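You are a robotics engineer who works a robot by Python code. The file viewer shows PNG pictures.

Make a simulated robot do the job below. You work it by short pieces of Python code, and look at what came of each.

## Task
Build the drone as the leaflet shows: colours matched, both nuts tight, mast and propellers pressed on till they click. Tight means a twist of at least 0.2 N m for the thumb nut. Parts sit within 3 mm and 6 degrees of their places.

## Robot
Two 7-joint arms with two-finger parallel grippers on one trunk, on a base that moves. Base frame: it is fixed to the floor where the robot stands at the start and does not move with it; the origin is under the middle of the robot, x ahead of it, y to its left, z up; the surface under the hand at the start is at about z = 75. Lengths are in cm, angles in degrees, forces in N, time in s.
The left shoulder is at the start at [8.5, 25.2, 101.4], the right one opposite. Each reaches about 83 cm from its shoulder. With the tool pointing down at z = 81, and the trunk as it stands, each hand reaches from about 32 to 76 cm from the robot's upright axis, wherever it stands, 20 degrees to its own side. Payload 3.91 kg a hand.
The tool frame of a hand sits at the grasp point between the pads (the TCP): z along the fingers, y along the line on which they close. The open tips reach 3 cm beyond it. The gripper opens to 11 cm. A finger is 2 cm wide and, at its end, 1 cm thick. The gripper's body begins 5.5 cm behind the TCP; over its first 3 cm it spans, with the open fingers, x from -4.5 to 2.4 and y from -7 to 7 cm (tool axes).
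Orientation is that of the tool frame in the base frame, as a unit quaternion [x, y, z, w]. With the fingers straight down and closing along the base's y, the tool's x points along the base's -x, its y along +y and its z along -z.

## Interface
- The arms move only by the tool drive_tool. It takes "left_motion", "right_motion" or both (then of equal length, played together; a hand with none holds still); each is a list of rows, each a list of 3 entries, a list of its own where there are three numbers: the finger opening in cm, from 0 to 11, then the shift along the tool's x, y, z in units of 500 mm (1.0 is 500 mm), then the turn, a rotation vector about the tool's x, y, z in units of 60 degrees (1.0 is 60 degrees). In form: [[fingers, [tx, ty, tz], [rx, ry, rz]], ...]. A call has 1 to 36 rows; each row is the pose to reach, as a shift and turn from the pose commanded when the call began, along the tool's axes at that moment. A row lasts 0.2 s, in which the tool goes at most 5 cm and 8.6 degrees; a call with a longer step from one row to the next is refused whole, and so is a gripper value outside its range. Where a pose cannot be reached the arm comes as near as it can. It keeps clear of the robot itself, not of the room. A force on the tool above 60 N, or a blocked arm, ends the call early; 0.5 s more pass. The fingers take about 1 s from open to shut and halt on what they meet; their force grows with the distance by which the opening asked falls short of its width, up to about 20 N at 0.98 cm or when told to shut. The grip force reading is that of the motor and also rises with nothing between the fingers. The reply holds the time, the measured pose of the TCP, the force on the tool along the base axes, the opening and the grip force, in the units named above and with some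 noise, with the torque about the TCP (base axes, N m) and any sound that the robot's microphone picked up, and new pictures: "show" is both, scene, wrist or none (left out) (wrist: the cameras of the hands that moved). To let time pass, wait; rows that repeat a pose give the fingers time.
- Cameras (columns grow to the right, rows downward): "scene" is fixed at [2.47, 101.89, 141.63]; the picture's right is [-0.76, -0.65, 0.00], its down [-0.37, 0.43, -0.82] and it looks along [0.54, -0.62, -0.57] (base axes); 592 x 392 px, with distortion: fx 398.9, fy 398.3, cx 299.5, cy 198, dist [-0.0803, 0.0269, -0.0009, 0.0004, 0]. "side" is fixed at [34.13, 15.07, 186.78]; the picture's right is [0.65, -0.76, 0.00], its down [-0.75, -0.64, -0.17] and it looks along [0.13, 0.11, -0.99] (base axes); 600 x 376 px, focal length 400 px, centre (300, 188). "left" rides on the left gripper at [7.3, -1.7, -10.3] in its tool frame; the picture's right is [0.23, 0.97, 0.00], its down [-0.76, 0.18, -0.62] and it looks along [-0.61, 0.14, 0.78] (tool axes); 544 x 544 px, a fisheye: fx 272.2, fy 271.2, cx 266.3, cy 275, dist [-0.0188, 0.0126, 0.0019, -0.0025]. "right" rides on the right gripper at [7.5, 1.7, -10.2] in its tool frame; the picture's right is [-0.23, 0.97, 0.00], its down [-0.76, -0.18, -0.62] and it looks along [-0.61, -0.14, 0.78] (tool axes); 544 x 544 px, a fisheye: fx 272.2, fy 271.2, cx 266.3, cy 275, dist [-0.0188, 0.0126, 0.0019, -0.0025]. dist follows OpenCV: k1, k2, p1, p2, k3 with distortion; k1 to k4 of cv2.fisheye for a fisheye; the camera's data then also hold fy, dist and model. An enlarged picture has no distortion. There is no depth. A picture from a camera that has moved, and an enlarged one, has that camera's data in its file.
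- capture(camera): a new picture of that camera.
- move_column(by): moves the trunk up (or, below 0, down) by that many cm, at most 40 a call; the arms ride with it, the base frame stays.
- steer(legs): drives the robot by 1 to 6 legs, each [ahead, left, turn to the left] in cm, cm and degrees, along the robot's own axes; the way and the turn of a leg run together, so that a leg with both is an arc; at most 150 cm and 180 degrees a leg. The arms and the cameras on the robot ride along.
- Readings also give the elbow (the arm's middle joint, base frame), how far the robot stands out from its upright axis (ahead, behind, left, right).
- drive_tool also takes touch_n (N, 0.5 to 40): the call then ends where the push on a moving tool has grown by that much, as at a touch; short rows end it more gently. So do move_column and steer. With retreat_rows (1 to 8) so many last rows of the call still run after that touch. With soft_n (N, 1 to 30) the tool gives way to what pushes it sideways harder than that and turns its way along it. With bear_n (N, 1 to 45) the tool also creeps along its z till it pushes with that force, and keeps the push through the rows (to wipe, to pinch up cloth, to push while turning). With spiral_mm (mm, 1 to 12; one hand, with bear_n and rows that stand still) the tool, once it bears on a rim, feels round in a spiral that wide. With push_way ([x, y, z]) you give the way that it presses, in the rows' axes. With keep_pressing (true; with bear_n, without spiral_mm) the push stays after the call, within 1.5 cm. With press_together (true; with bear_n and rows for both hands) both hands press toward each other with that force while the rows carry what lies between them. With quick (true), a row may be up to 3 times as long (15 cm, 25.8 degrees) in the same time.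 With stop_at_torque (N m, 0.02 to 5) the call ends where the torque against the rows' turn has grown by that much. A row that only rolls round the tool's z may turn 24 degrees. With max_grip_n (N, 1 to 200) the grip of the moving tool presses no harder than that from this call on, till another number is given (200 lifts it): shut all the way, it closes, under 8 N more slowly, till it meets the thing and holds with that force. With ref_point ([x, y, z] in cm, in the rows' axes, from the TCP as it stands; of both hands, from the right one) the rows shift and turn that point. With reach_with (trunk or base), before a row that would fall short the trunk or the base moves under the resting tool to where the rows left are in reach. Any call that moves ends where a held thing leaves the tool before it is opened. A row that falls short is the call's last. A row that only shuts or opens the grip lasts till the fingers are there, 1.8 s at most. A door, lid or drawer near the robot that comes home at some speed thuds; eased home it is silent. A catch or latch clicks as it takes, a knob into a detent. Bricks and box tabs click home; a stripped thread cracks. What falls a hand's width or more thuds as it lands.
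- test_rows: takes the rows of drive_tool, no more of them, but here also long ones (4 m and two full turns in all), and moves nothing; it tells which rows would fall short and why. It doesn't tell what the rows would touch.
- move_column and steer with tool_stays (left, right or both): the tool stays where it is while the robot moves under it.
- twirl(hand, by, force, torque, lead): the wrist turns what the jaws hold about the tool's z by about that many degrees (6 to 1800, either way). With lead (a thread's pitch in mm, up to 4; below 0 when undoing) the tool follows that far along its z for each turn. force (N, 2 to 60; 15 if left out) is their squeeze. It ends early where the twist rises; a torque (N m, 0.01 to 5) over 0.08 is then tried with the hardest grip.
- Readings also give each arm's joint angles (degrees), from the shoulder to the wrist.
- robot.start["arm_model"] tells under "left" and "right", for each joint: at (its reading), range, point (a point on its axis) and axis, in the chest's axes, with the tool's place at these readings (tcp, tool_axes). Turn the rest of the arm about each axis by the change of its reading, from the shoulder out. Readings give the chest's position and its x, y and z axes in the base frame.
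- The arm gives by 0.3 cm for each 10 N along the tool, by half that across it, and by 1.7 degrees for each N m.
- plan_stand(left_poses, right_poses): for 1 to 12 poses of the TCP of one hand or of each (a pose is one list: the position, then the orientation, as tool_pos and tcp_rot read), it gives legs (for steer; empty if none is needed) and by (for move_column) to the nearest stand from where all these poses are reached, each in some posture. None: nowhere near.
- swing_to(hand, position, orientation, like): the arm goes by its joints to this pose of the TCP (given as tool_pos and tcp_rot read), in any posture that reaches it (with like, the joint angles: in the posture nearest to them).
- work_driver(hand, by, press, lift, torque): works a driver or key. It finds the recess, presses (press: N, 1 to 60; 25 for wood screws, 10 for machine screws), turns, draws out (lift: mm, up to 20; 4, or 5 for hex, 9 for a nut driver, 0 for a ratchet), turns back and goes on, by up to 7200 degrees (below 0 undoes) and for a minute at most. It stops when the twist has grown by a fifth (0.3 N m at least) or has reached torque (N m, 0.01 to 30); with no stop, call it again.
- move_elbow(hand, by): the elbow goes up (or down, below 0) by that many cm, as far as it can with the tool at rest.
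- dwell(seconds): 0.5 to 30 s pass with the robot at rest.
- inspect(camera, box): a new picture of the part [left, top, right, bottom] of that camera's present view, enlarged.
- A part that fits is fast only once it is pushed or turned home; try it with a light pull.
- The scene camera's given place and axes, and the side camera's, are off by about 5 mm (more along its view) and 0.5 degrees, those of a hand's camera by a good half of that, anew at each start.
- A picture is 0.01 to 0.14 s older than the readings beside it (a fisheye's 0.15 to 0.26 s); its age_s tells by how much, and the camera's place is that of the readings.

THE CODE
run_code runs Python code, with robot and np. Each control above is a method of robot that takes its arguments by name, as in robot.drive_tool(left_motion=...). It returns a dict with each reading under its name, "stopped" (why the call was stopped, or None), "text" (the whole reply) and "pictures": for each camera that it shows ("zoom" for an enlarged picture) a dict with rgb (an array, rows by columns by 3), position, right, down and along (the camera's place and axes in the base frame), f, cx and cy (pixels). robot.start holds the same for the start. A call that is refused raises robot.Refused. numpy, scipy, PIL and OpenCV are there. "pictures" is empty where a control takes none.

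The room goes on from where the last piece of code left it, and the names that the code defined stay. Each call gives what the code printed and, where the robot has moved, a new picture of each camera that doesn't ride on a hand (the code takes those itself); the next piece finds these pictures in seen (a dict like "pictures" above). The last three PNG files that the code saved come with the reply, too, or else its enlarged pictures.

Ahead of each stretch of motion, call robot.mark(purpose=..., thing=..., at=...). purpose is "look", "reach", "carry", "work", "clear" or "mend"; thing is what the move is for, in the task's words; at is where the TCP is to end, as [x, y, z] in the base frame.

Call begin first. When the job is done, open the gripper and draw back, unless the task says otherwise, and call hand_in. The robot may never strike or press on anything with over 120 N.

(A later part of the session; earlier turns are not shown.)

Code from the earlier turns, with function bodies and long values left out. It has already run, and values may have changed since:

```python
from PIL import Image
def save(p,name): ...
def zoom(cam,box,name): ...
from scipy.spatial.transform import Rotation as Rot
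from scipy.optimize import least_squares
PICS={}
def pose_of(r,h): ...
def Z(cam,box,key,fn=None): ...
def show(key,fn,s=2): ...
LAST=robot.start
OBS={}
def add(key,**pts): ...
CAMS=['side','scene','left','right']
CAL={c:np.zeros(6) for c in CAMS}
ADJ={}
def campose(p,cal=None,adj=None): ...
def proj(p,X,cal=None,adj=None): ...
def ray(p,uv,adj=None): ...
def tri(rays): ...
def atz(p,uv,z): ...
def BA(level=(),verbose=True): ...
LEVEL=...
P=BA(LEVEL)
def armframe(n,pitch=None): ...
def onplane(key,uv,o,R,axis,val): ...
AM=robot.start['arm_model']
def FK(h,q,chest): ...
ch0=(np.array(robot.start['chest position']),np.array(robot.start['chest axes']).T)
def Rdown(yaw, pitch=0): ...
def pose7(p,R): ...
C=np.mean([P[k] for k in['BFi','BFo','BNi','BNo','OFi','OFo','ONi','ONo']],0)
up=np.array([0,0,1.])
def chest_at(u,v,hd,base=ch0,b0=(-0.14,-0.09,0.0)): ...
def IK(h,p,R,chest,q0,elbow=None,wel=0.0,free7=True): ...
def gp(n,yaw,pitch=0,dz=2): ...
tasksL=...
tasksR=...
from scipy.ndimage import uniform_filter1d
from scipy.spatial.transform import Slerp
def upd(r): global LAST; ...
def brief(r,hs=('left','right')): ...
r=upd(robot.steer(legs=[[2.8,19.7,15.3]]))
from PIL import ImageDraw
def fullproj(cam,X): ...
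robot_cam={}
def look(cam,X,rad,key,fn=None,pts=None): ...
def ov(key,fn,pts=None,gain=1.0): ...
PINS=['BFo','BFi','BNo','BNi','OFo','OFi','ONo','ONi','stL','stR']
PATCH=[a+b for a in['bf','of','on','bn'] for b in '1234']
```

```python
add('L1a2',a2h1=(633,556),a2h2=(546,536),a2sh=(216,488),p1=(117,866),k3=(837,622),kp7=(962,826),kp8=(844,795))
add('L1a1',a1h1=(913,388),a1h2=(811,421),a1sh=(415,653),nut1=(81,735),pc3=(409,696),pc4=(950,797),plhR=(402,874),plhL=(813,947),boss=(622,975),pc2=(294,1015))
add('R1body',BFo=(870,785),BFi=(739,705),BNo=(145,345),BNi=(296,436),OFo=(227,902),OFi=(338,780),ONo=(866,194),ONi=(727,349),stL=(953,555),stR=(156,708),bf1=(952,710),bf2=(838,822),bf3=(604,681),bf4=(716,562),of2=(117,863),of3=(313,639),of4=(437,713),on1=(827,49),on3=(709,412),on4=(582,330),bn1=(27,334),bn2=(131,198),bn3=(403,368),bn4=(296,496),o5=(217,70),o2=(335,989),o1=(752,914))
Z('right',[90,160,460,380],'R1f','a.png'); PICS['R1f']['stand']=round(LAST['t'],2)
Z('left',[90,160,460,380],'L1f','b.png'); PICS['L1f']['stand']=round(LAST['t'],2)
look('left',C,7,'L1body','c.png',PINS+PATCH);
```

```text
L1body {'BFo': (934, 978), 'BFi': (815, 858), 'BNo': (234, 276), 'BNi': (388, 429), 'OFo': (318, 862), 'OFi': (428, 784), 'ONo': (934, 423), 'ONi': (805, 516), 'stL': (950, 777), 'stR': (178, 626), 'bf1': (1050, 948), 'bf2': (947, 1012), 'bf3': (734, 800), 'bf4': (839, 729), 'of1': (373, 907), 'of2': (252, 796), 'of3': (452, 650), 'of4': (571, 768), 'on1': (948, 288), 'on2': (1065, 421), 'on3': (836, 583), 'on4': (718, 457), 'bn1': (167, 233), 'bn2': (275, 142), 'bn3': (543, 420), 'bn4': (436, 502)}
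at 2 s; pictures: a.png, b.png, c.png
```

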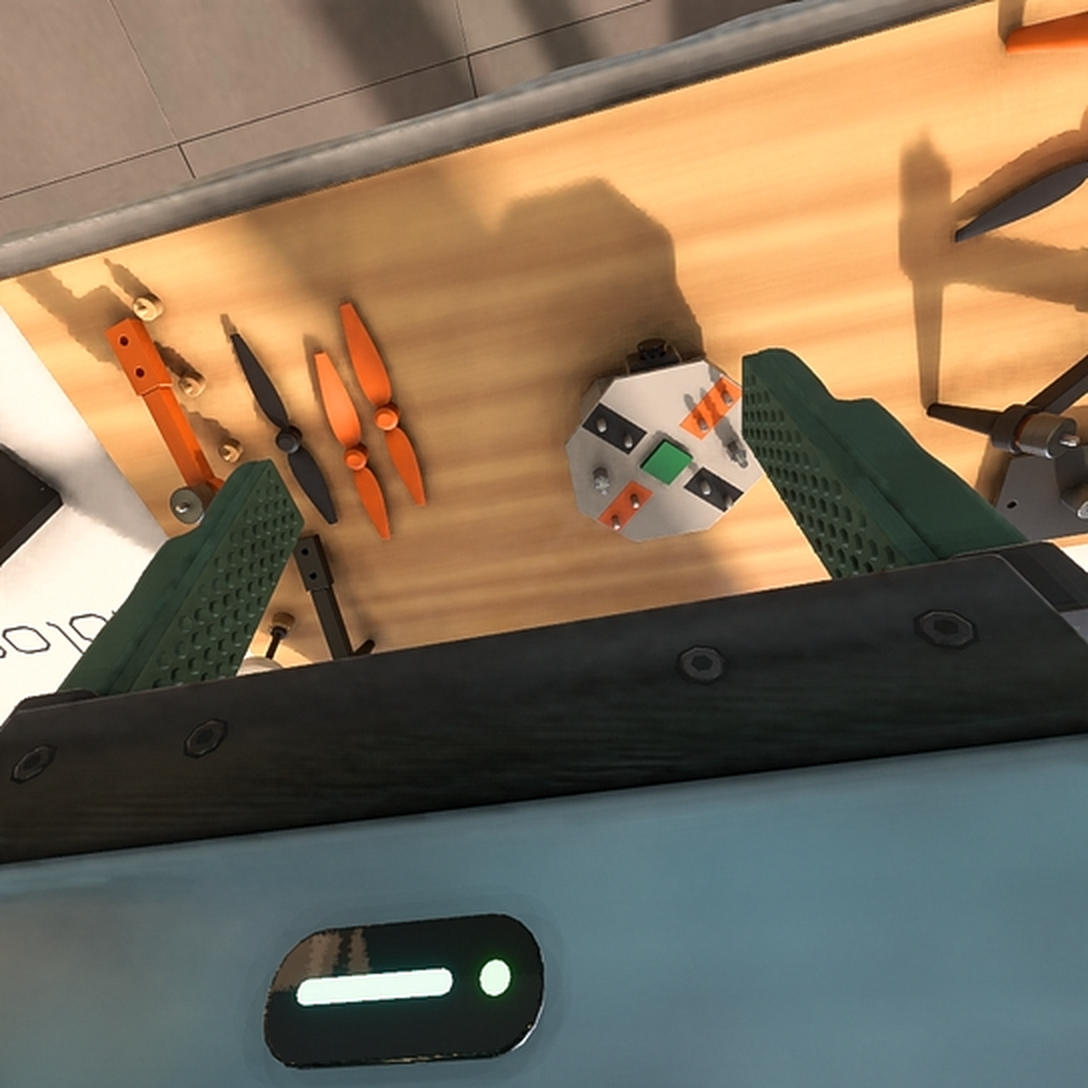

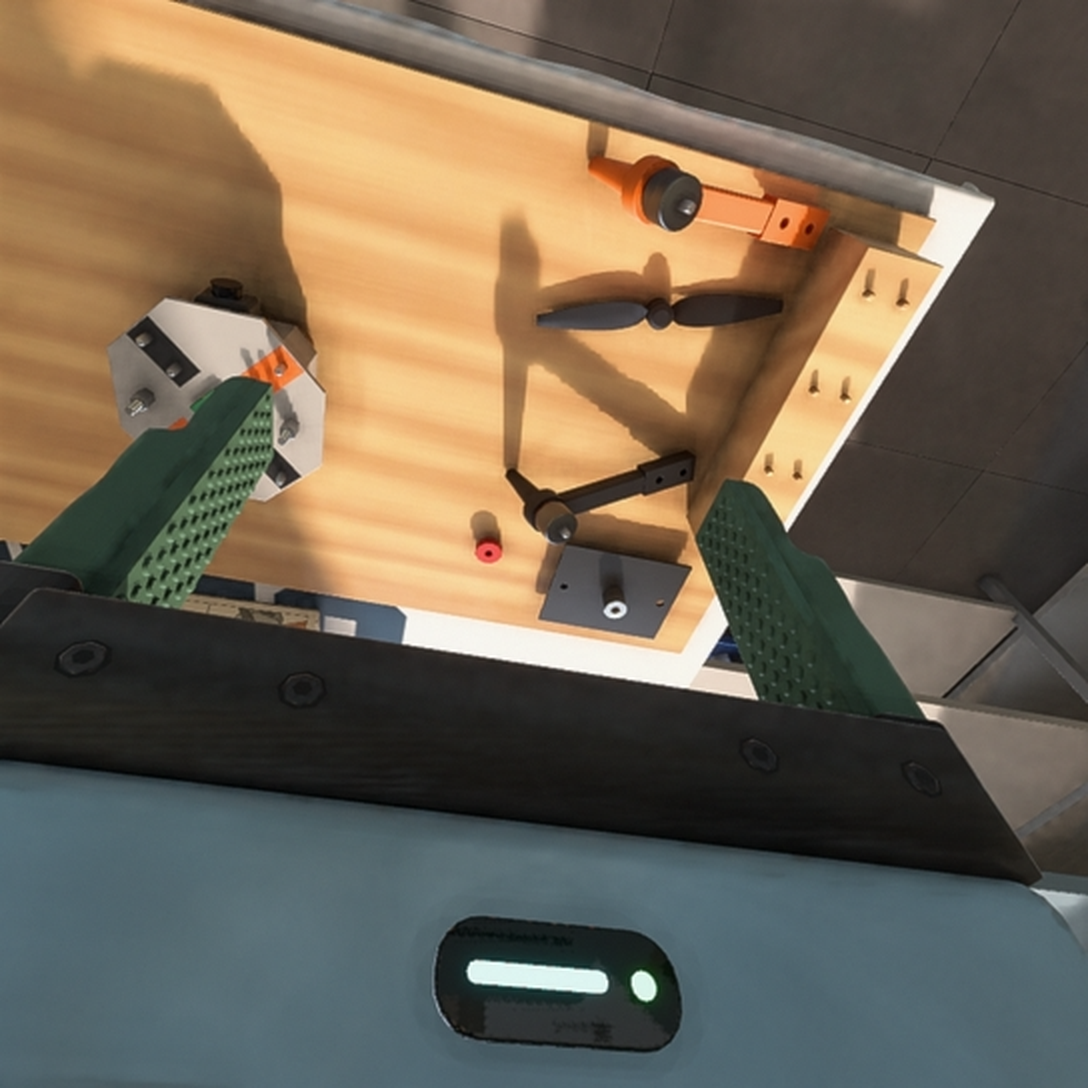

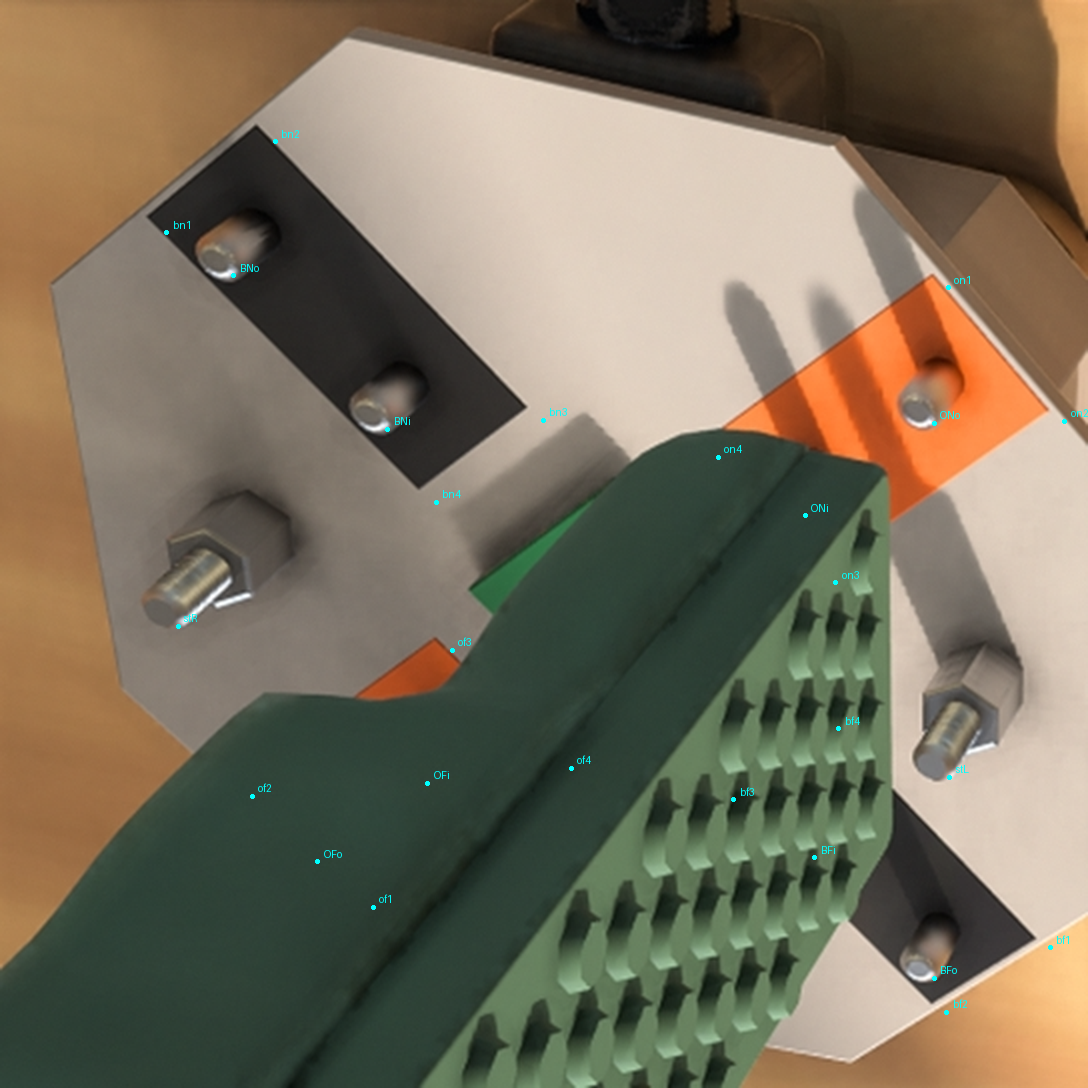

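```python
import time
add('L1body',BNo=(216,262),BNi=(371,414),ONo=(918,410),BFo=(920,965),stL=(933,764),stR=(160,610),bn1=(147,216),bn2=(256,125),bn3=(527,407),bn4=(418,489),on1=(933,274),on2=(1049,409),bf1=(1036,938),bf2=(932,1003),of3=(436,637),o4=(51,285),o5=(349,39),o6=(835,147),o1=(850,1061))
add('R1f',a4h1=(124,341),a4h2=(139,372),a4sh=(184,508),p2=(385,420),p3=(354,462),p4=(286,441),a3h1=(309,552),a3h2=(313,576))
FING=[('L1f',(273,383),-1,'A',11),('L1f',(274,455),-1,'B',11),('L1f',(721,480),1,'A',11),('L1f',(694,536),1,'B',11),
      ('R1f',(271,461),-1,'A',11),('R1f',(305,522),-1,'B',11),('R1f',(742,357),1,'A',11),('R1f',(743,436),1,'B',11)]
FP={'A':np.array([1.0,2.85]),'B':np.array([-.85,2.85])}
from scipy.sparse import lil_matrix
def BA(level=None,verbose=True,sp=0.04,sr=0.1):
    level=LEVEL if level is None else level
    names=sorted({n for k in OBS for n in OBS[k] if sum(n in OBS[j] for j in OBS)>=2}); ix={n:i for i,n in enumerate(names)}
    X0=np.array([P[n] if n in P else tri([ray(PICS[k],OBS[k][n]) for k in OBS if n in OBS[k]]) for n in names])
    stands=sorted({(PICS[k]['cam'],PICS[k]['stand']) for k in OBS if PICS[k]['cam'] in('left','right')}); sx={s:28+6*i for i,s in enumerate(stands)}; n0=28+6*len(stands)
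    sig={'side':[.4,.4,.7]+[.006]*3,'scene':[.4,.4,.7]+[.006]*3,'left':[.2,.2,.3]+[.0035]*3,'right':[.2,.2,.3]+[.0035]*3}
    sa=np.array([sp]*3+[np.radians(sr)]*3)
    KN={k:[n for n in OBS[k] if n in ix] for k in OBS}; KN={k:v for k,v in KN.items() if v}
    KI={k:[ix[n] for n in KN[k]] for k in KN}; KU={k:np.array([OBS[k][n] for n in KN[k]],float) for k in KN}
    level=[[n for n in g if n in ix] for g in level]
    def blocks(v):
        X=v[n0:].reshape(-1,3)
        for i,c in enumerate(CAMS): yield v[6*i:6*i+6]/np.array(sig[c]), range(6*i,6*i+6)
        for s,j in sx.items(): yield v[j:j+6]/sa, range(j,j+6)
        yield np.array([(v[24]+v[26])/2-0.0,(v[25]+v[27])/2-2.9])/0.15, range(24,28)
        for k,uv,sg,cn,w in FING:
            p=PICS[k]; i=CAMS.index(p['cam']); t,R=p['tool']; x,z=v[24:26] if cn=='A' else v[26:28]
            yield (proj(p,t+R@np.array([x,sg*w/2,z]),v[6*i:6*i+6])[0]-uv)/(p['f']*2*0.05/16), list(range(6*i,6*i+6))+list(range(24,28))
        for k in KN:
            p=PICS[k]; i=CAMS.index(p['cam']); j=sx.get((p['cam'],p.get('stand')))
            e=(proj(p,X[KI[k]],v[6*i:6*i+6],None if j is None else v[j:j+6])-KU[k])/max(1.5,p.get('sig',0))
            base=list(range(6*i,6*i+6))+([] if j is None else list(range(j,j+6)))
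            for m,ee in zip(KI[k],e): yield ee, base+[n0+3*m,n0+3*m+1,n0+3*m+2]
        for g in level:
            if len(g)>1:
                z=X[[ix[n] for n in g],2]; yield (z-z.mean())/0.02,[n0+3*ix[n]+2 for n in g]
    v0=np.concatenate([CAL[c] for c in CAMS]+[FP['A'],FP['B']]+[ADJ.get(s,np.zeros(6)) for s in stands]+[X0.ravel()])
    res=lambda v:np.concatenate([b for b,_ in blocks(v)])
    S=lil_matrix((len(res(v0)),len(v0)),dtype=int); i=0
    for b,cols in blocks(v0):
        for _ in b: S[i,list(cols)]=1; i+=1
    from scipy.optimize._numdiff import approx_derivative,group_columns
    gr=group_columns(S); v=v0
    for it in range(8):
        r_=res(v); J=approx_derivative(res,v,sparsity=(S,gr),abs_step=1e-5).toarray(); w=1/np.sqrt(1+(r_/2)**2)
        H=J.T@(J*w[:,None]); dv=-np.linalg.solve(H+1e-6*np.eye(len(v)),J.T@(w*r_)); v=v+dv
        if np.abs(dv).max()<1e-3: break
    sd=np.sqrt(np.diag(np.linalg.inv(H)))
    for i,c in enumerate(CAMS): CAL[c]=v[6*i:6*i+6]
    FP['A'],FP['B']=v[24:26],v[26:28]
    for s,j in sx.items(): ADJ[s]=v[j:j+6]
    for n in names: P[n]=v[n0:].reshape(-1,3)[ix[n]]
    if verbose:
        for i,c in enumerate(CAMS): print(c,CAL[c][:3],np.degrees(CAL[c][3:]),'sd',sd[6*i:6*i+3])
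        print(FP)
        for s in stands[-30:]: print(s,ADJ[s][:3],np.degrees(ADJ[s][3:]))
    for k in KN:
        p=PICS[k]; e=np.linalg.norm(proj(p,[P[n] for n in KN[k]],adj=ADJ.get((p['cam'],p.get('stand'))))-KU[k],axis=1)
        if e.max()>4: print(k,'rms %.1f'%np.sqrt(np.mean(e**2)),{n:round(float(x),1) for n,x in zip(KN[k],e) if x>4})
t_=time.time(); BA(); print(time.time()-t_)
C=np.mean([P[k] for k in PINS[:8]],0); print('C',C, np.mean([P[k] for k in PATCH],0))
for n in ['a1','a2','a3','a4']:
    o,R,hd,pt=armframe(n); print(n,o,hd,pt,np.linalg.norm(P[n+'h2']-o),(P[n+'sh']-o)@R)
```

```text
side [ 0.477 -0.202  0.483] [-0.044  0.26  -0.107] sd [0.154 0.173 0.156]
scene [0.612 0.132 0.665] [-0.128 -0.106 -0.279] sd [0.16  0.13  0.172]
left [ 0.018 -0.029 -0.159] [ 0.1   -0.155  0.09 ] sd [0.04  0.101 0.122]
right [0.208 0.468 0.524] [-0.118 -0.106 -0.132] sd [0.04  0.103 0.122]
{'A': array([0.917, 2.913]), 'B': array([-0.93 ,  2.892])}
('left', 0) [ 0.001 -0.05  -0.009] [ 0.058  0.05  -0.092]
('left', 2.4) [-0.014 -0.011  0.001] [-0.086 -0.049  0.019]
('right', 0) [-0.021 -0.008  0.029] [-0.002 -0.042 -0.015]
('right', 2.4) [ 0.035  0.121 -0.016] [-0.041  0.026  0.043]
L0a2 rms 3.5 {'a2h1': 5.0, 'k3': 4.4}
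R1f rms 3.0 {'a4sh': 6.0, 'a3h1': 4.7}
1.8780224323272705
C [52.044 35.541 83.542] [52.03  35.549 82.401]
a1 [41.89  70.063 78.156] -57.5859517639528 24.529979519811832 2.4064423551935037 [12.689 -0.     2.907]
a2 [23.44  65.764 78.161] -74.66769618723633 24.87186601169835 2.4044095007772883 [12.718 -0.     2.825]
a3 [65.226  5.364 78.173] 17.353328261557458 23.608867392776347 2.3793398947295907 [12.599  0.     3.123]
a4 [46.112 -4.534 78.249] 25.917082917282773 23.758834538342963 2.3629411064125603 [12.555 -0.     3.018]
at 2 s; pictures: none, as the robot has not moved
```

```python
GR={'left':11.0,'right':11.0}
def plan(p0,R0,g0,wps,v=4.2,w=7.8,win=2.5):
    ps=[np.array(p0,float)];Rs=[R0];gs=[g0];ts=[0.]
    for wp in wps:
        p,R,g=wp[:3]; vv=wp[3] if len(wp)>3 else v
        d=max(np.linalg.norm(np.array(p)-ps[-1])/vv,np.degrees(Rot.from_matrix(Rs[-1].T@R).magnitude())/w,0.2)
        ps.append(np.array(p,float));Rs.append(R);gs.append(g);ts.append(ts[-1]+d)
    T=ts[-1]; n=int(np.ceil(T+win)); dt=0.02
    tt=np.arange(-win*1.5,T+win*1.5+dt,dt); tc=np.clip(tt,0,T)
    pp=np.stack([np.interp(tc,ts,np.array(ps)[:,i]) for i in range(3)],1); gg=np.interp(tc,ts,gs)
    qq=Slerp(ts,Rot.from_matrix(np.array(Rs)))(tc).as_quat()
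    for i in range(1,len(qq)):
        if qq[i]@qq[i-1]<0: qq[i]*=-1
    k=max(1,int(win/dt)); pp=uniform_filter1d(pp,k,axis=0,mode='nearest'); qq=uniform_filter1d(qq,k,axis=0,mode='nearest'); gg=uniform_filter1d(gg,k,mode='nearest')
    out=[]
    for i in range(1,n+1):
        j=int(round((-win/2+(T+win)*i/n-tt[0])/dt)); out.append((pp[j],Rot.from_quat(qq[j]).as_matrix(),float(gg[j])))
    out[-1]=(ps[-1],Rs[-1],gs[-1]); return out
def torows(p0,R0,seq):
    return [[float(np.clip(g,0,11)),[float(x) for x in (p-p0)@R0/50],[float(x) for x in np.degrees(Rot.from_matrix(R0.T@R).as_rotvec())/60]] for p,R,g in seq]
def cur(h): return pose_of(LAST,h)
def test(h,wps,**kw):
    p0,R0=cur(h); seq=plan(p0,R0,GR[h],wps,**kw); n=len(seq)
    if n>36: seq=[seq[int(round(i))] for i in np.linspace(0,n-1,36)]
    r=robot.test_rows(**{h+'_motion':torows(p0,R0,seq)}); print(n,'rows:',r['text']); return r
def go(h,wps,v=4.2,w=7.8,win=2.5,quiet=False,**kw):
    p0,R0=cur(h); seq=plan(p0,R0,GR[h],wps,v,w,win)
    while seq:
        part,seq=seq[:36],seq[36:]
        r=upd(robot.drive_tool(**{h+'_motion':torows(p0,R0,part)},**kw)); p0,R0,GR[h]=part[-1]
        if r['stopped']: break
    if not quiet: brief(r,[h]); print('   off aim',cur(h)[0]-wps[-1][0],np.degrees(Rot.from_matrix(cur(h)[1]@wps[-1][1].T).as_rotvec()))
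    return r
GX,GZ=2.2,1.75
def armgrasp(n,pitch=24.0):
    o,R,hd,_=armframe(n,pitch); o=(o+P[n+'h2']-R[:,0]*2.4)/2
    return o+R@np.array([GX,0,GZ]),Rdown(hd,pitch)
g,Rg=armgrasp('a3'); pre=g-Rg[:,2]*4.5
wps=[(g-Rg[:,2]*11,Rg,4.6),(pre,Rg,4.6,2.5)]
t=test('right',wps)
```

```text
15 rows: every row is in reach
at 2 s; pictures: scene, side
```

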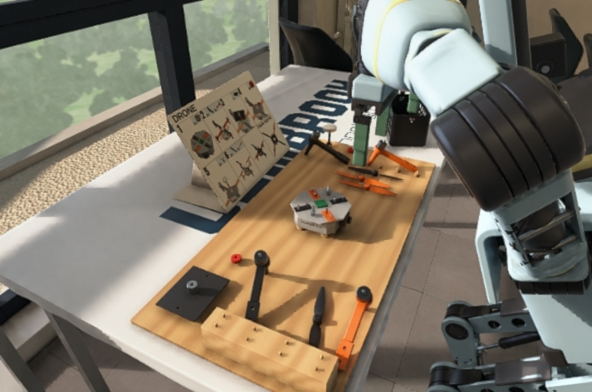

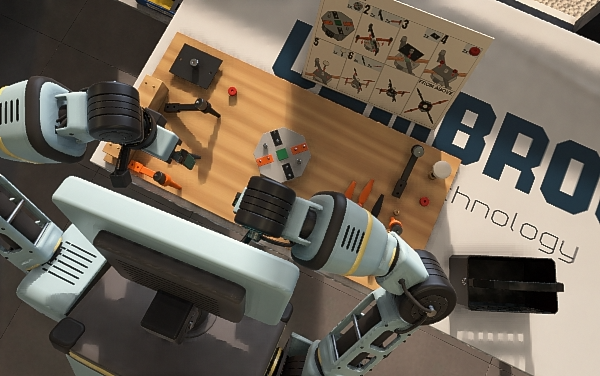

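```python
Z('side',[430,235,580,330],'Sbask','a.png'); Z('scene',[360,70,460,160],'Cbask','b.png')
print(atz(PICS['C0right'],(790,255),75.3),atz(PICS['C0right'],(1100,262),75.3))
print(tri([ray(PICS['C0right'],(984,45)),ray(PICS['S0right'],(928,671))]))
g,Rg=armgrasp('a4'); pre=g-Rg[:,2]*4.5
wps=[(g-Rg[:,2]*11,Rg,4.6),(pre,Rg,4.6,2.5)]
t=test('right',wps+[(g,Rg,4.6)])
```

```text
[ 62.632 -17.762  75.3  ] [ 52.248 -26.043  75.3  ]
[ 56.531 -19.984  86.06 ]
15 rows: right hand would fall short: row 8, 9, 10, 11, 12, 13, 14, 15 (row 8: joint 4 at its end (1 is at the shoulder); short by 2.1 cm and 2.0 degrees; another posture of the arm reaches the last pose; with reach_with the robot looks for a place from which the rows are in reach)
at 2 s; pictures: scene, side, a.png, b.png
```

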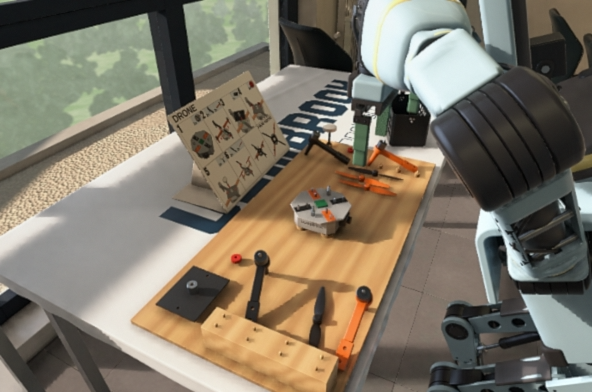

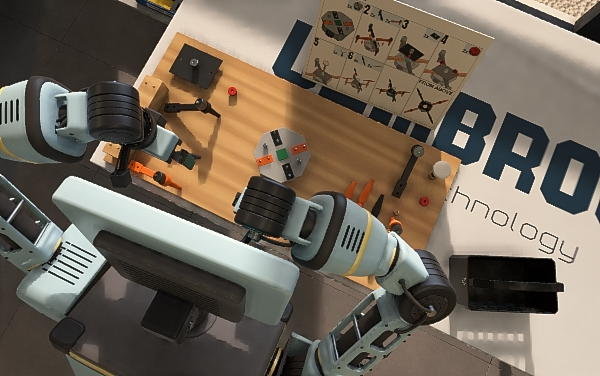

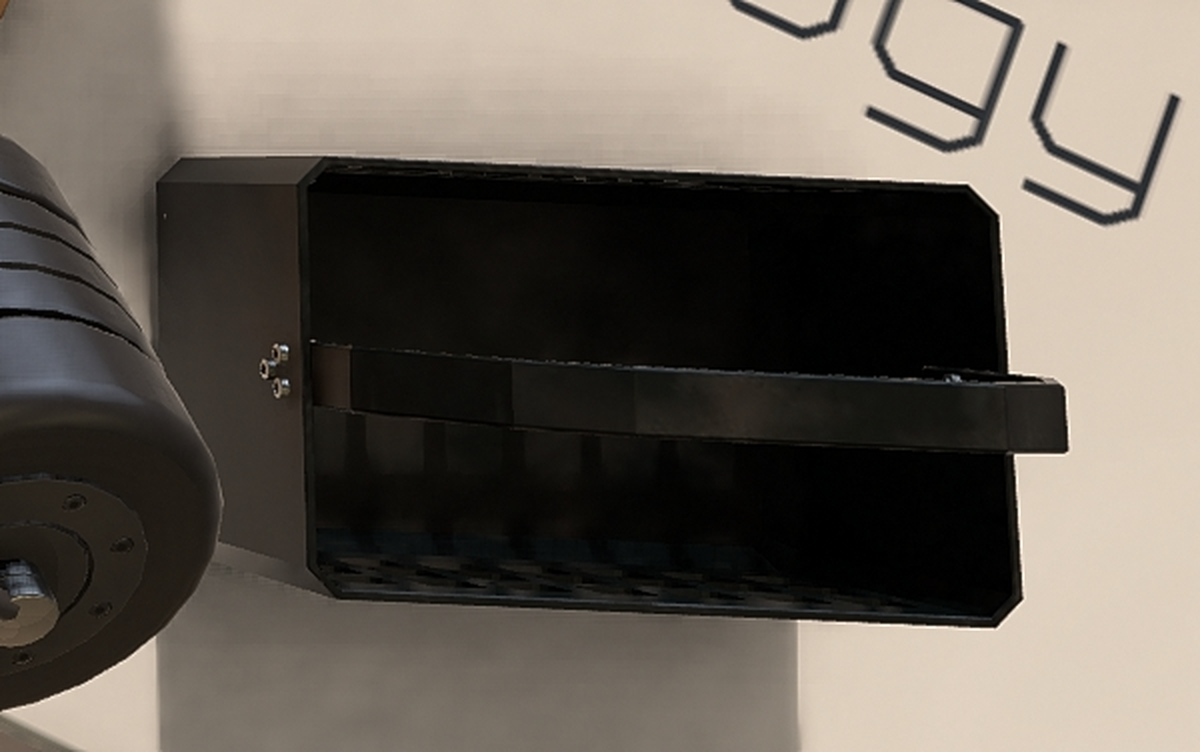

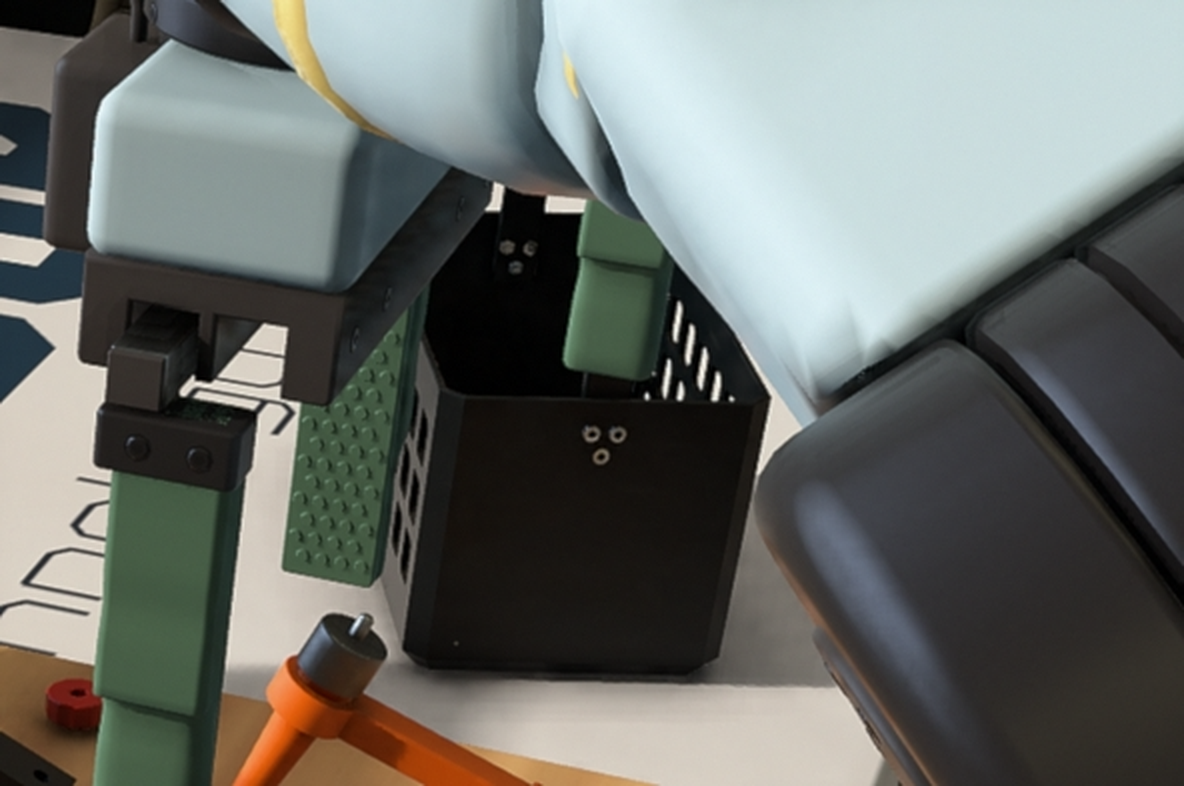

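```python
pre=g+up*4.0
wps=[(g+up*11,Rdown(25.9,20),4.6),(pre,Rg,4.6,2.5)]
t=test('right',wps+[(g,Rg,4.6)])
def chest(): return np.array(LAST['chest position']),np.array(LAST['chest axes']).T
print(IK('right',g,Rg,chest(),np.array(LAST['right_joint angles'])))
```

```text
15 rows: every row is in reach
(array([ 121.303,   92.135,  -94.022,  142.   , -111.473,   67.168, -136.862]), np.float64(0.4159465943813975), array([ 25.415, -34.053, 101.005]))
at 2 s; pictures: scene, side
```

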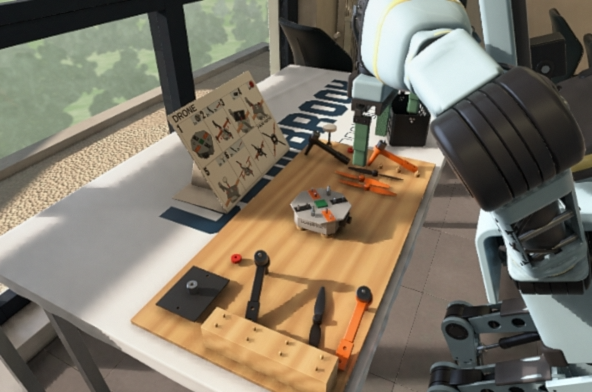

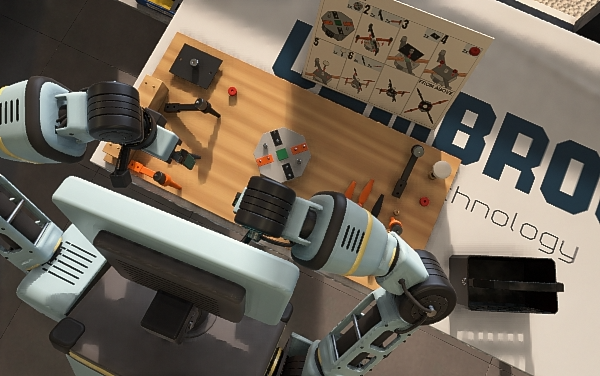

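```python
robot.mark(purpose='reach',thing='orange arm (right)',at=[float(x) for x in g])
r=go('right',wps)
look('right',[P['a4h1'],P['a4h2'],P['peg4'],P['peg3']],2,'R2a4','a.png',['a4h1','a4h2','a4sh','peg3','peg4','peg2','p4'])
look('right',[P['a4h1'],P['a4sh'],P['p2'],P['p4']],3,'R2w','b.png',['a4h1','a4h2','a4sh','peg3','peg4','peg2','p4','p3','p2']);
```

```text
right pos [47.32 -3.89 84.69] yaw 25.84 z [ 0.364  0.178 -0.914] w 4.64 gf 0.0 F [-0.6, -0.5, 0.1] T [-0.03, -0.01, -0.05] 
   q [117.5, 92.6, -81.0, 143.6, -104.5, 72.7, -137.2] elbow [25.24, -34.04, 101.4]
t 5.8 stopped None ["right joints allow a turn about the tool's z of: [310.0, -30.0]"]
   off aim [ 0.054  0.084 -0.041] [ 0.03   0.096 -0.045]
R2a4 {'a4h1': (373, 486), 'a4h2': (450, 787), 'peg3': (665, 879), 'peg4': (697, 261)}
R2w {'a4h1': (237, 271), 'a4h2': (272, 406), 'a4sh': (378, 878), 'peg3': (368, 448), 'peg4': (383, 170), 'peg2': (359, 602), 'p4': (545, 581), 'p3': (677, 617), 'p2': (851, 550)}
at 6 s; pictures: scene, side, a.png, b.png
```

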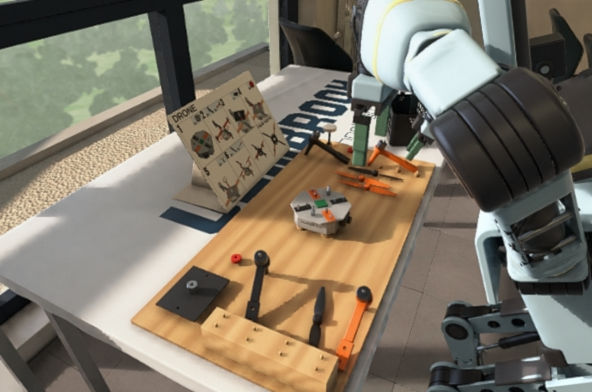

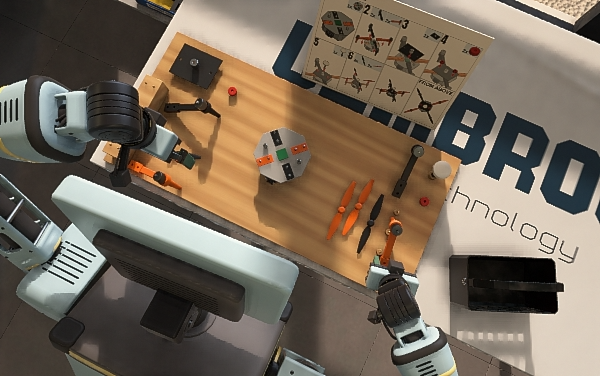

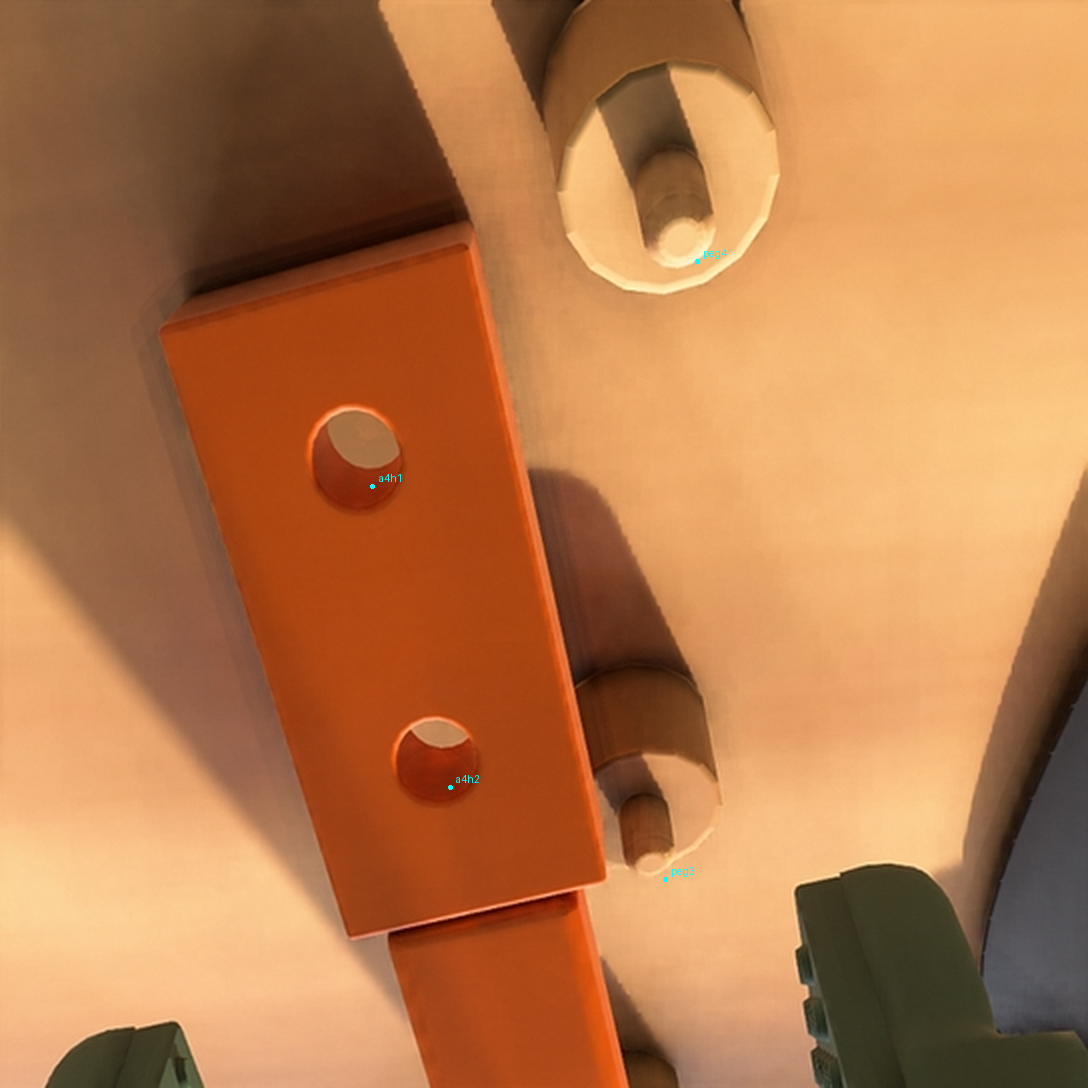

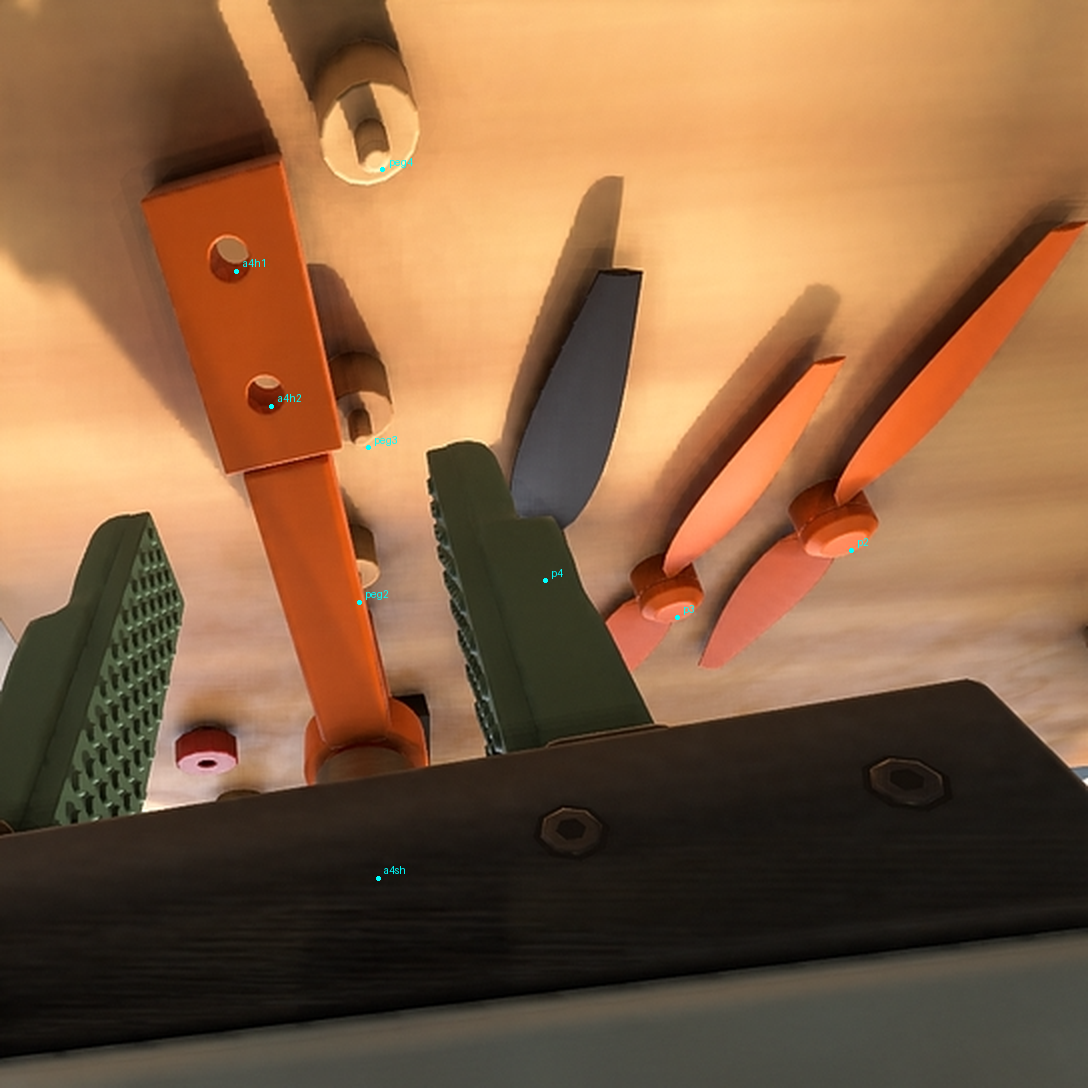

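```python
add('R2a4',a4h1=(356,459),a4h2=(436,760),peg4=(680,242),peg3=(650,863)); PICS['R2a4']['sig']=3
add('R2w',p2=(843,543),p3=(671,610),nut2=(207,763)); PICS['R2w']['sig']=2
FING+= [('R2w',(149,513),-1,'A',4.64),('R2w',(185,604),-1,'B',4.64),('R2w',(427,453),1,'A',4.64)]
BA()
C=np.mean([P[k] for k in PINS[:8]],0); print('C',C, np.mean([P[k] for k in PATCH],0))
for n in ['a1','a2','a3','a4']:
    o,R,hd,pt=armframe(n); print(n,o,hd,pt,np.linalg.norm(P[n+'h2']-o),(P[n+'sh']-o)@R)
o,R,hd,pt=armframe('a4',24)
p=PICS['R2a4']; a=ADJ[('right',p['stand'])]
def onpl(key,uv,o,R,axis,val):
    p=PICS[key]; c,d=ray(p,uv,ADJ.get((p['cam'],p.get('stand')))); cl=(c-o)@R; dl=d@R; return cl+dl*(val-cl[axis])/dl[axis]
for uv in [(160,332),(470,245),(604,881),(349,939),(310,459),(403,459),(356,406),(356,513)]: print(onpl('R2a4',uv,o,R,2,0))
print(armgrasp('a4')[0]-g)
```

```text
side [ 0.573 -0.297  0.381] [-0.02   0.268 -0.134] sd [0.149 0.169 0.136]
scene [0.447 0.218 0.529] [-0.138 -0.137 -0.288] sd [0.131 0.117 0.16 ]
left [-0.016  0.033 -0.016] [ 0.086 -0.131  0.075] sd [0.037 0.092 0.092]
right [0.203 0.588 0.655] [-0.11 -0.08 -0.17] sd [0.033 0.093 0.095]
{'A': array([0.791, 2.968]), 'B': array([-1.079,  2.952])}
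('left', 0) [ 0.007 -0.056 -0.013] [ 0.05   0.046 -0.095]
('left', 2.4) [-0.019  0.006 -0.001] [-0.07  -0.04   0.031]
('right', 0) [-0.025 -0.02   0.019] [-0.029 -0.023 -0.048]
('right', 2.4) [ 0.027  0.126 -0.036] [-0.037  0.059  0.028]
('right', 5.8) [ 0.007 -0.003  0.033] [ 0.011 -0.046  0.025]
L0a2 rms 3.4 {'a2h1': 5.0, 'k3': 4.3}
R1f rms 3.0 {'a4sh': 5.9, 'a3h1': 4.6}
C [52.258 35.602 83.351] [52.244 35.611 82.206]
a1 [42.06  70.228 77.947] -57.57877430169881 24.56108987396456 2.4159908160488586 [12.733 -0.     2.909]
a2 [23.552 65.903 77.949] -74.64325605652498 24.85893483781607 2.4126061346082377 [12.763  0.     2.836]
a3 [65.5    5.337 77.957] 17.393719346922882 23.62212620448185 2.386973954894546 [12.639 -0.     3.137]
a4 [46.327 -4.61  77.999] 26.003669656695678 23.846549122418477 2.3734964127270466 [12.621 -0.     3.044]
[-1.156 -1.164  0.   ]
[-1.168  1.195  0.   ]
[3.717 1.177 0.   ]
[ 3.731 -1.155  0.   ]
[-0.09  -0.339  0.   ]
[0.072 0.355 0.   ]
[-0.359  0.106  0.   ]
[ 0.357 -0.103  0.   ]
[ 0.218 -0.071 -0.247]
at 6 s; pictures: none, as the robot has not moved
```

```python
import inspect as _i
SIG={'side':[.5,.5,.8]+[.008]*3,'scene':[.5,.5,.8]+[.008]*3,'left':[.3,.3,.5]+[.005]*3,'right':[.3,.3,.5]+[.005]*3}
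def BA(level=None,verbose=True,sp=0.04,sr=0.1,nshow=4):
    level=LEVEL if level is None else level
    names=sorted({n for k in OBS for n in OBS[k] if sum(n in OBS[j] for j in OBS)>=2}); ix={n:i for i,n in enumerate(names)}
    X0=np.array([P[n] if n in P else tri([ray(PICS[k],OBS[k][n]) for k in OBS if n in OBS[k]]) for n in names])
    stands=sorted({(PICS[k]['cam'],PICS[k]['stand']) for k in OBS if PICS[k]['cam'] in('left','right')},key=lambda s:s[1]); sx={s:28+6*i for i,s in enumerate(stands)}; n0=28+6*len(stands)
    sa=np.array([sp]*3+[np.radians(sr)]*3)
    KN={k:[n for n in OBS[k] if n in ix] for k in OBS}; KN={k:v for k,v in KN.items() if v}
    KI={k:[ix[n] for n in KN[k]] for k in KN}; KU={k:np.array([OBS[k][n] for n in KN[k]],float) for k in KN}
    level=[[n for n in g if n in ix] for g in level]
    def blocks(v):
        X=v[n0:].reshape(-1,3)
        for i,c in enumerate(CAMS): yield v[6*i:6*i+6]/np.array(SIG[c]), range(6*i,6*i+6)
        for s,j in sx.items(): yield v[j:j+6]/sa, range(j,j+6)
        yield np.array([(v[24]+v[26])/2-0.0,(v[25]+v[27])/2-2.95])/0.15, range(24,28)
        for k,uv,sg,cn,w in FING:
            p=PICS[k]; i=CAMS.index(p['cam']); t,R=p['tool']; x,z=v[24:26] if cn=='A' else v[26:28]
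            yield (proj(p,t+R@np.array([x,sg*w/2,z]),v[6*i:6*i+6])[0]-uv)/(p['f']*2*0.05/16), list(range(6*i,6*i+6))+list(range(24,28))
        for k in KN:
            p=PICS[k]; i=CAMS.index(p['cam']); j=sx.get((p['cam'],p.get('stand')))
            e=(proj(p,X[KI[k]],v[6*i:6*i+6],None if j is None else v[j:j+6])-KU[k])/max(1.5,p.get('sig',0))
            base=list(range(6*i,6*i+6))+([] if j is None else list(range(j,j+6)))
            for m,ee in zip(KI[k],e): yield ee, base+[n0+3*m,n0+3*m+1,n0+3*m+2]
        for g in level:
            if len(g)>1:
                z=X[[ix[n] for n in g],2]; yield (z-z.mean())/0.02,[n0+3*ix[n]+2 for n in g]
    v0=np.concatenate([CAL[c] for c in CAMS]+[FP['A'],FP['B']]+[ADJ.get(s,np.zeros(6)) for s in stands]+[X0.ravel()])
    res=lambda v:np.concatenate([b for b,_ in blocks(v)])
    S=lil_matrix((len(res(v0)),len(v0)),dtype=int); i=0
    for b,cols in blocks(v0):
        for _ in b: S[i,list(cols)]=1; i+=1
    from scipy.optimize._numdiff import approx_derivative,group_columns
    gr=group_columns(S); v=v0
    for it in range(8):
        r_=res(v); J=approx_derivative(res,v,sparsity=(S,gr),abs_step=1e-5).toarray(); w=1/np.sqrt(1+(r_/2)**2)
        H=J.T@(J*w[:,None]); dv=-np.linalg.solve(H+1e-6*np.eye(len(v)),J.T@(w*r_)); v=v+dv
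        if np.abs(dv).max()<1e-3: break
    sd=np.sqrt(np.diag(np.linalg.inv(H)))
    for i,c in enumerate(CAMS): CAL[c]=v[6*i:6*i+6]
    FP['A'],FP['B']=v[24:26],v[26:28]
    for s,j in sx.items(): ADJ[s]=v[j:j+6]
    for n in names: P[n]=v[n0:].reshape(-1,3)[ix[n]]
    if verbose:
        for i,c in enumerate(CAMS): print(c,CAL[c][:3],np.degrees(CAL[c][3:]),'sd',sd[6*i:6*i+3])
        print(FP,'C',np.mean([P[k] for k in PINS[:8]],0),'deck',np.mean([P[k] for k in PATCH],0)[2])
        for s in stands[-nshow:]: print(s,ADJ[s][:3],np.degrees(ADJ[s][3:]))
    for k in KN:
        p=PICS[k]; e=np.linalg.norm(proj(p,[P[n] for n in KN[k]],adj=ADJ.get((p['cam'],p.get('stand'))))-KU[k],axis=1)
        if e.max()>6.5: print(k,'rms %.1f'%np.sqrt(np.mean(e**2)),{n:round(float(x),1) for n,x in zip(KN[k],e) if x>4})
BA()
g,Rg=armgrasp('a4'); print(g)
def grip(h,w,n=1,**kw):
    r=upd(robot.drive_tool(**{h+'_motion':[[float(w),[0,0,0],[0,0,0]]]*n},**kw)); GR[h]=w; brief(r,[h]); return r
t=test('right',[(g,Rg,4.0)],v=2)
if 'every row' in t['text']:
    r=go('right',[(g,Rg,4.0)],v=2,win=1.5)
    if not r['stopped'] and np.linalg.norm(cur('right')[0]-g)<0.25:
        r=grip('right',0,2)
        look('right',[P['a4h1'],P['a4h2']],2.5,'R3a4','a.png',['a4h1','a4h2','peg3','peg4']);
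```

```text
side [ 0.613 -0.368  0.425] [-0.04   0.257 -0.151] sd [0.157 0.182 0.143]
scene [0.436 0.226 0.585] [-0.133 -0.147 -0.302] sd [0.14  0.125 0.165]
left [-0.025  0.061  0.027] [ 0.102 -0.134  0.067] sd [0.039 0.104 0.098]
right [0.216 0.612 0.705] [-0.11  -0.081 -0.196] sd [0.035 0.105 0.101]
{'A': array([0.742, 2.991]), 'B': array([-1.129,  2.975])} C [52.293 35.609 83.34 ] deck 82.19544859060684
('left', 0) [ 0.009 -0.048 -0.012] [ 0.058  0.039 -0.081]
('left', 2.4) [-0.021  0.    -0.001] [-0.07  -0.041  0.039]
('right', 2.4) [ 0.026  0.122 -0.033] [-0.031  0.062  0.025]
('right', 5.8) [ 0.005 -0.01   0.029] [ 0.007 -0.044  0.026]
[47.532 -4.03  80.48 ]
5 rows: every row is in reach
right pos [47.48 -4.17 80.46] yaw 25.84 z [ 0.362  0.18  -0.914] w 4.04 gf 0.2 F [-0.2, 0.3, 0.0] T [-0.02, -0.02, -0.01] 
   q [111.5, 92.2, -85.3, 142.7, -113.2, 66.4, -135.6] elbow [25.55, -33.92, 101.28]
t 7.3 stopped None ["right joints allow a turn about the tool's z of: [300.0, -30.0]"]
   off aim [-0.052 -0.14  -0.02 ] [ 0.119  0.208 -0.087]
right pos [47.48 -4.17 80.44] yaw 25.84 z [ 0.362  0.18  -0.914] w 2.37 gf 19.6 F [0.3, 0.6, -0.1] T [0.02, 0.0, 0.0] 
   q [111.5, 92.2, -85.3, 142.7, -113.2, 66.4, -135.6] elbow [25.33, -34.28, 101.26]
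t 8.0 stopped None ["right joints allow a turn about the tool's z of: [300.0, -30.0]"]
R3a4 {'a4h1': (497, 272), 'a4h2': (600, 641), 'peg3': (882, 700), 'peg4': (974, 11)}
at 8 s; pictures: scene, side, a.png
```

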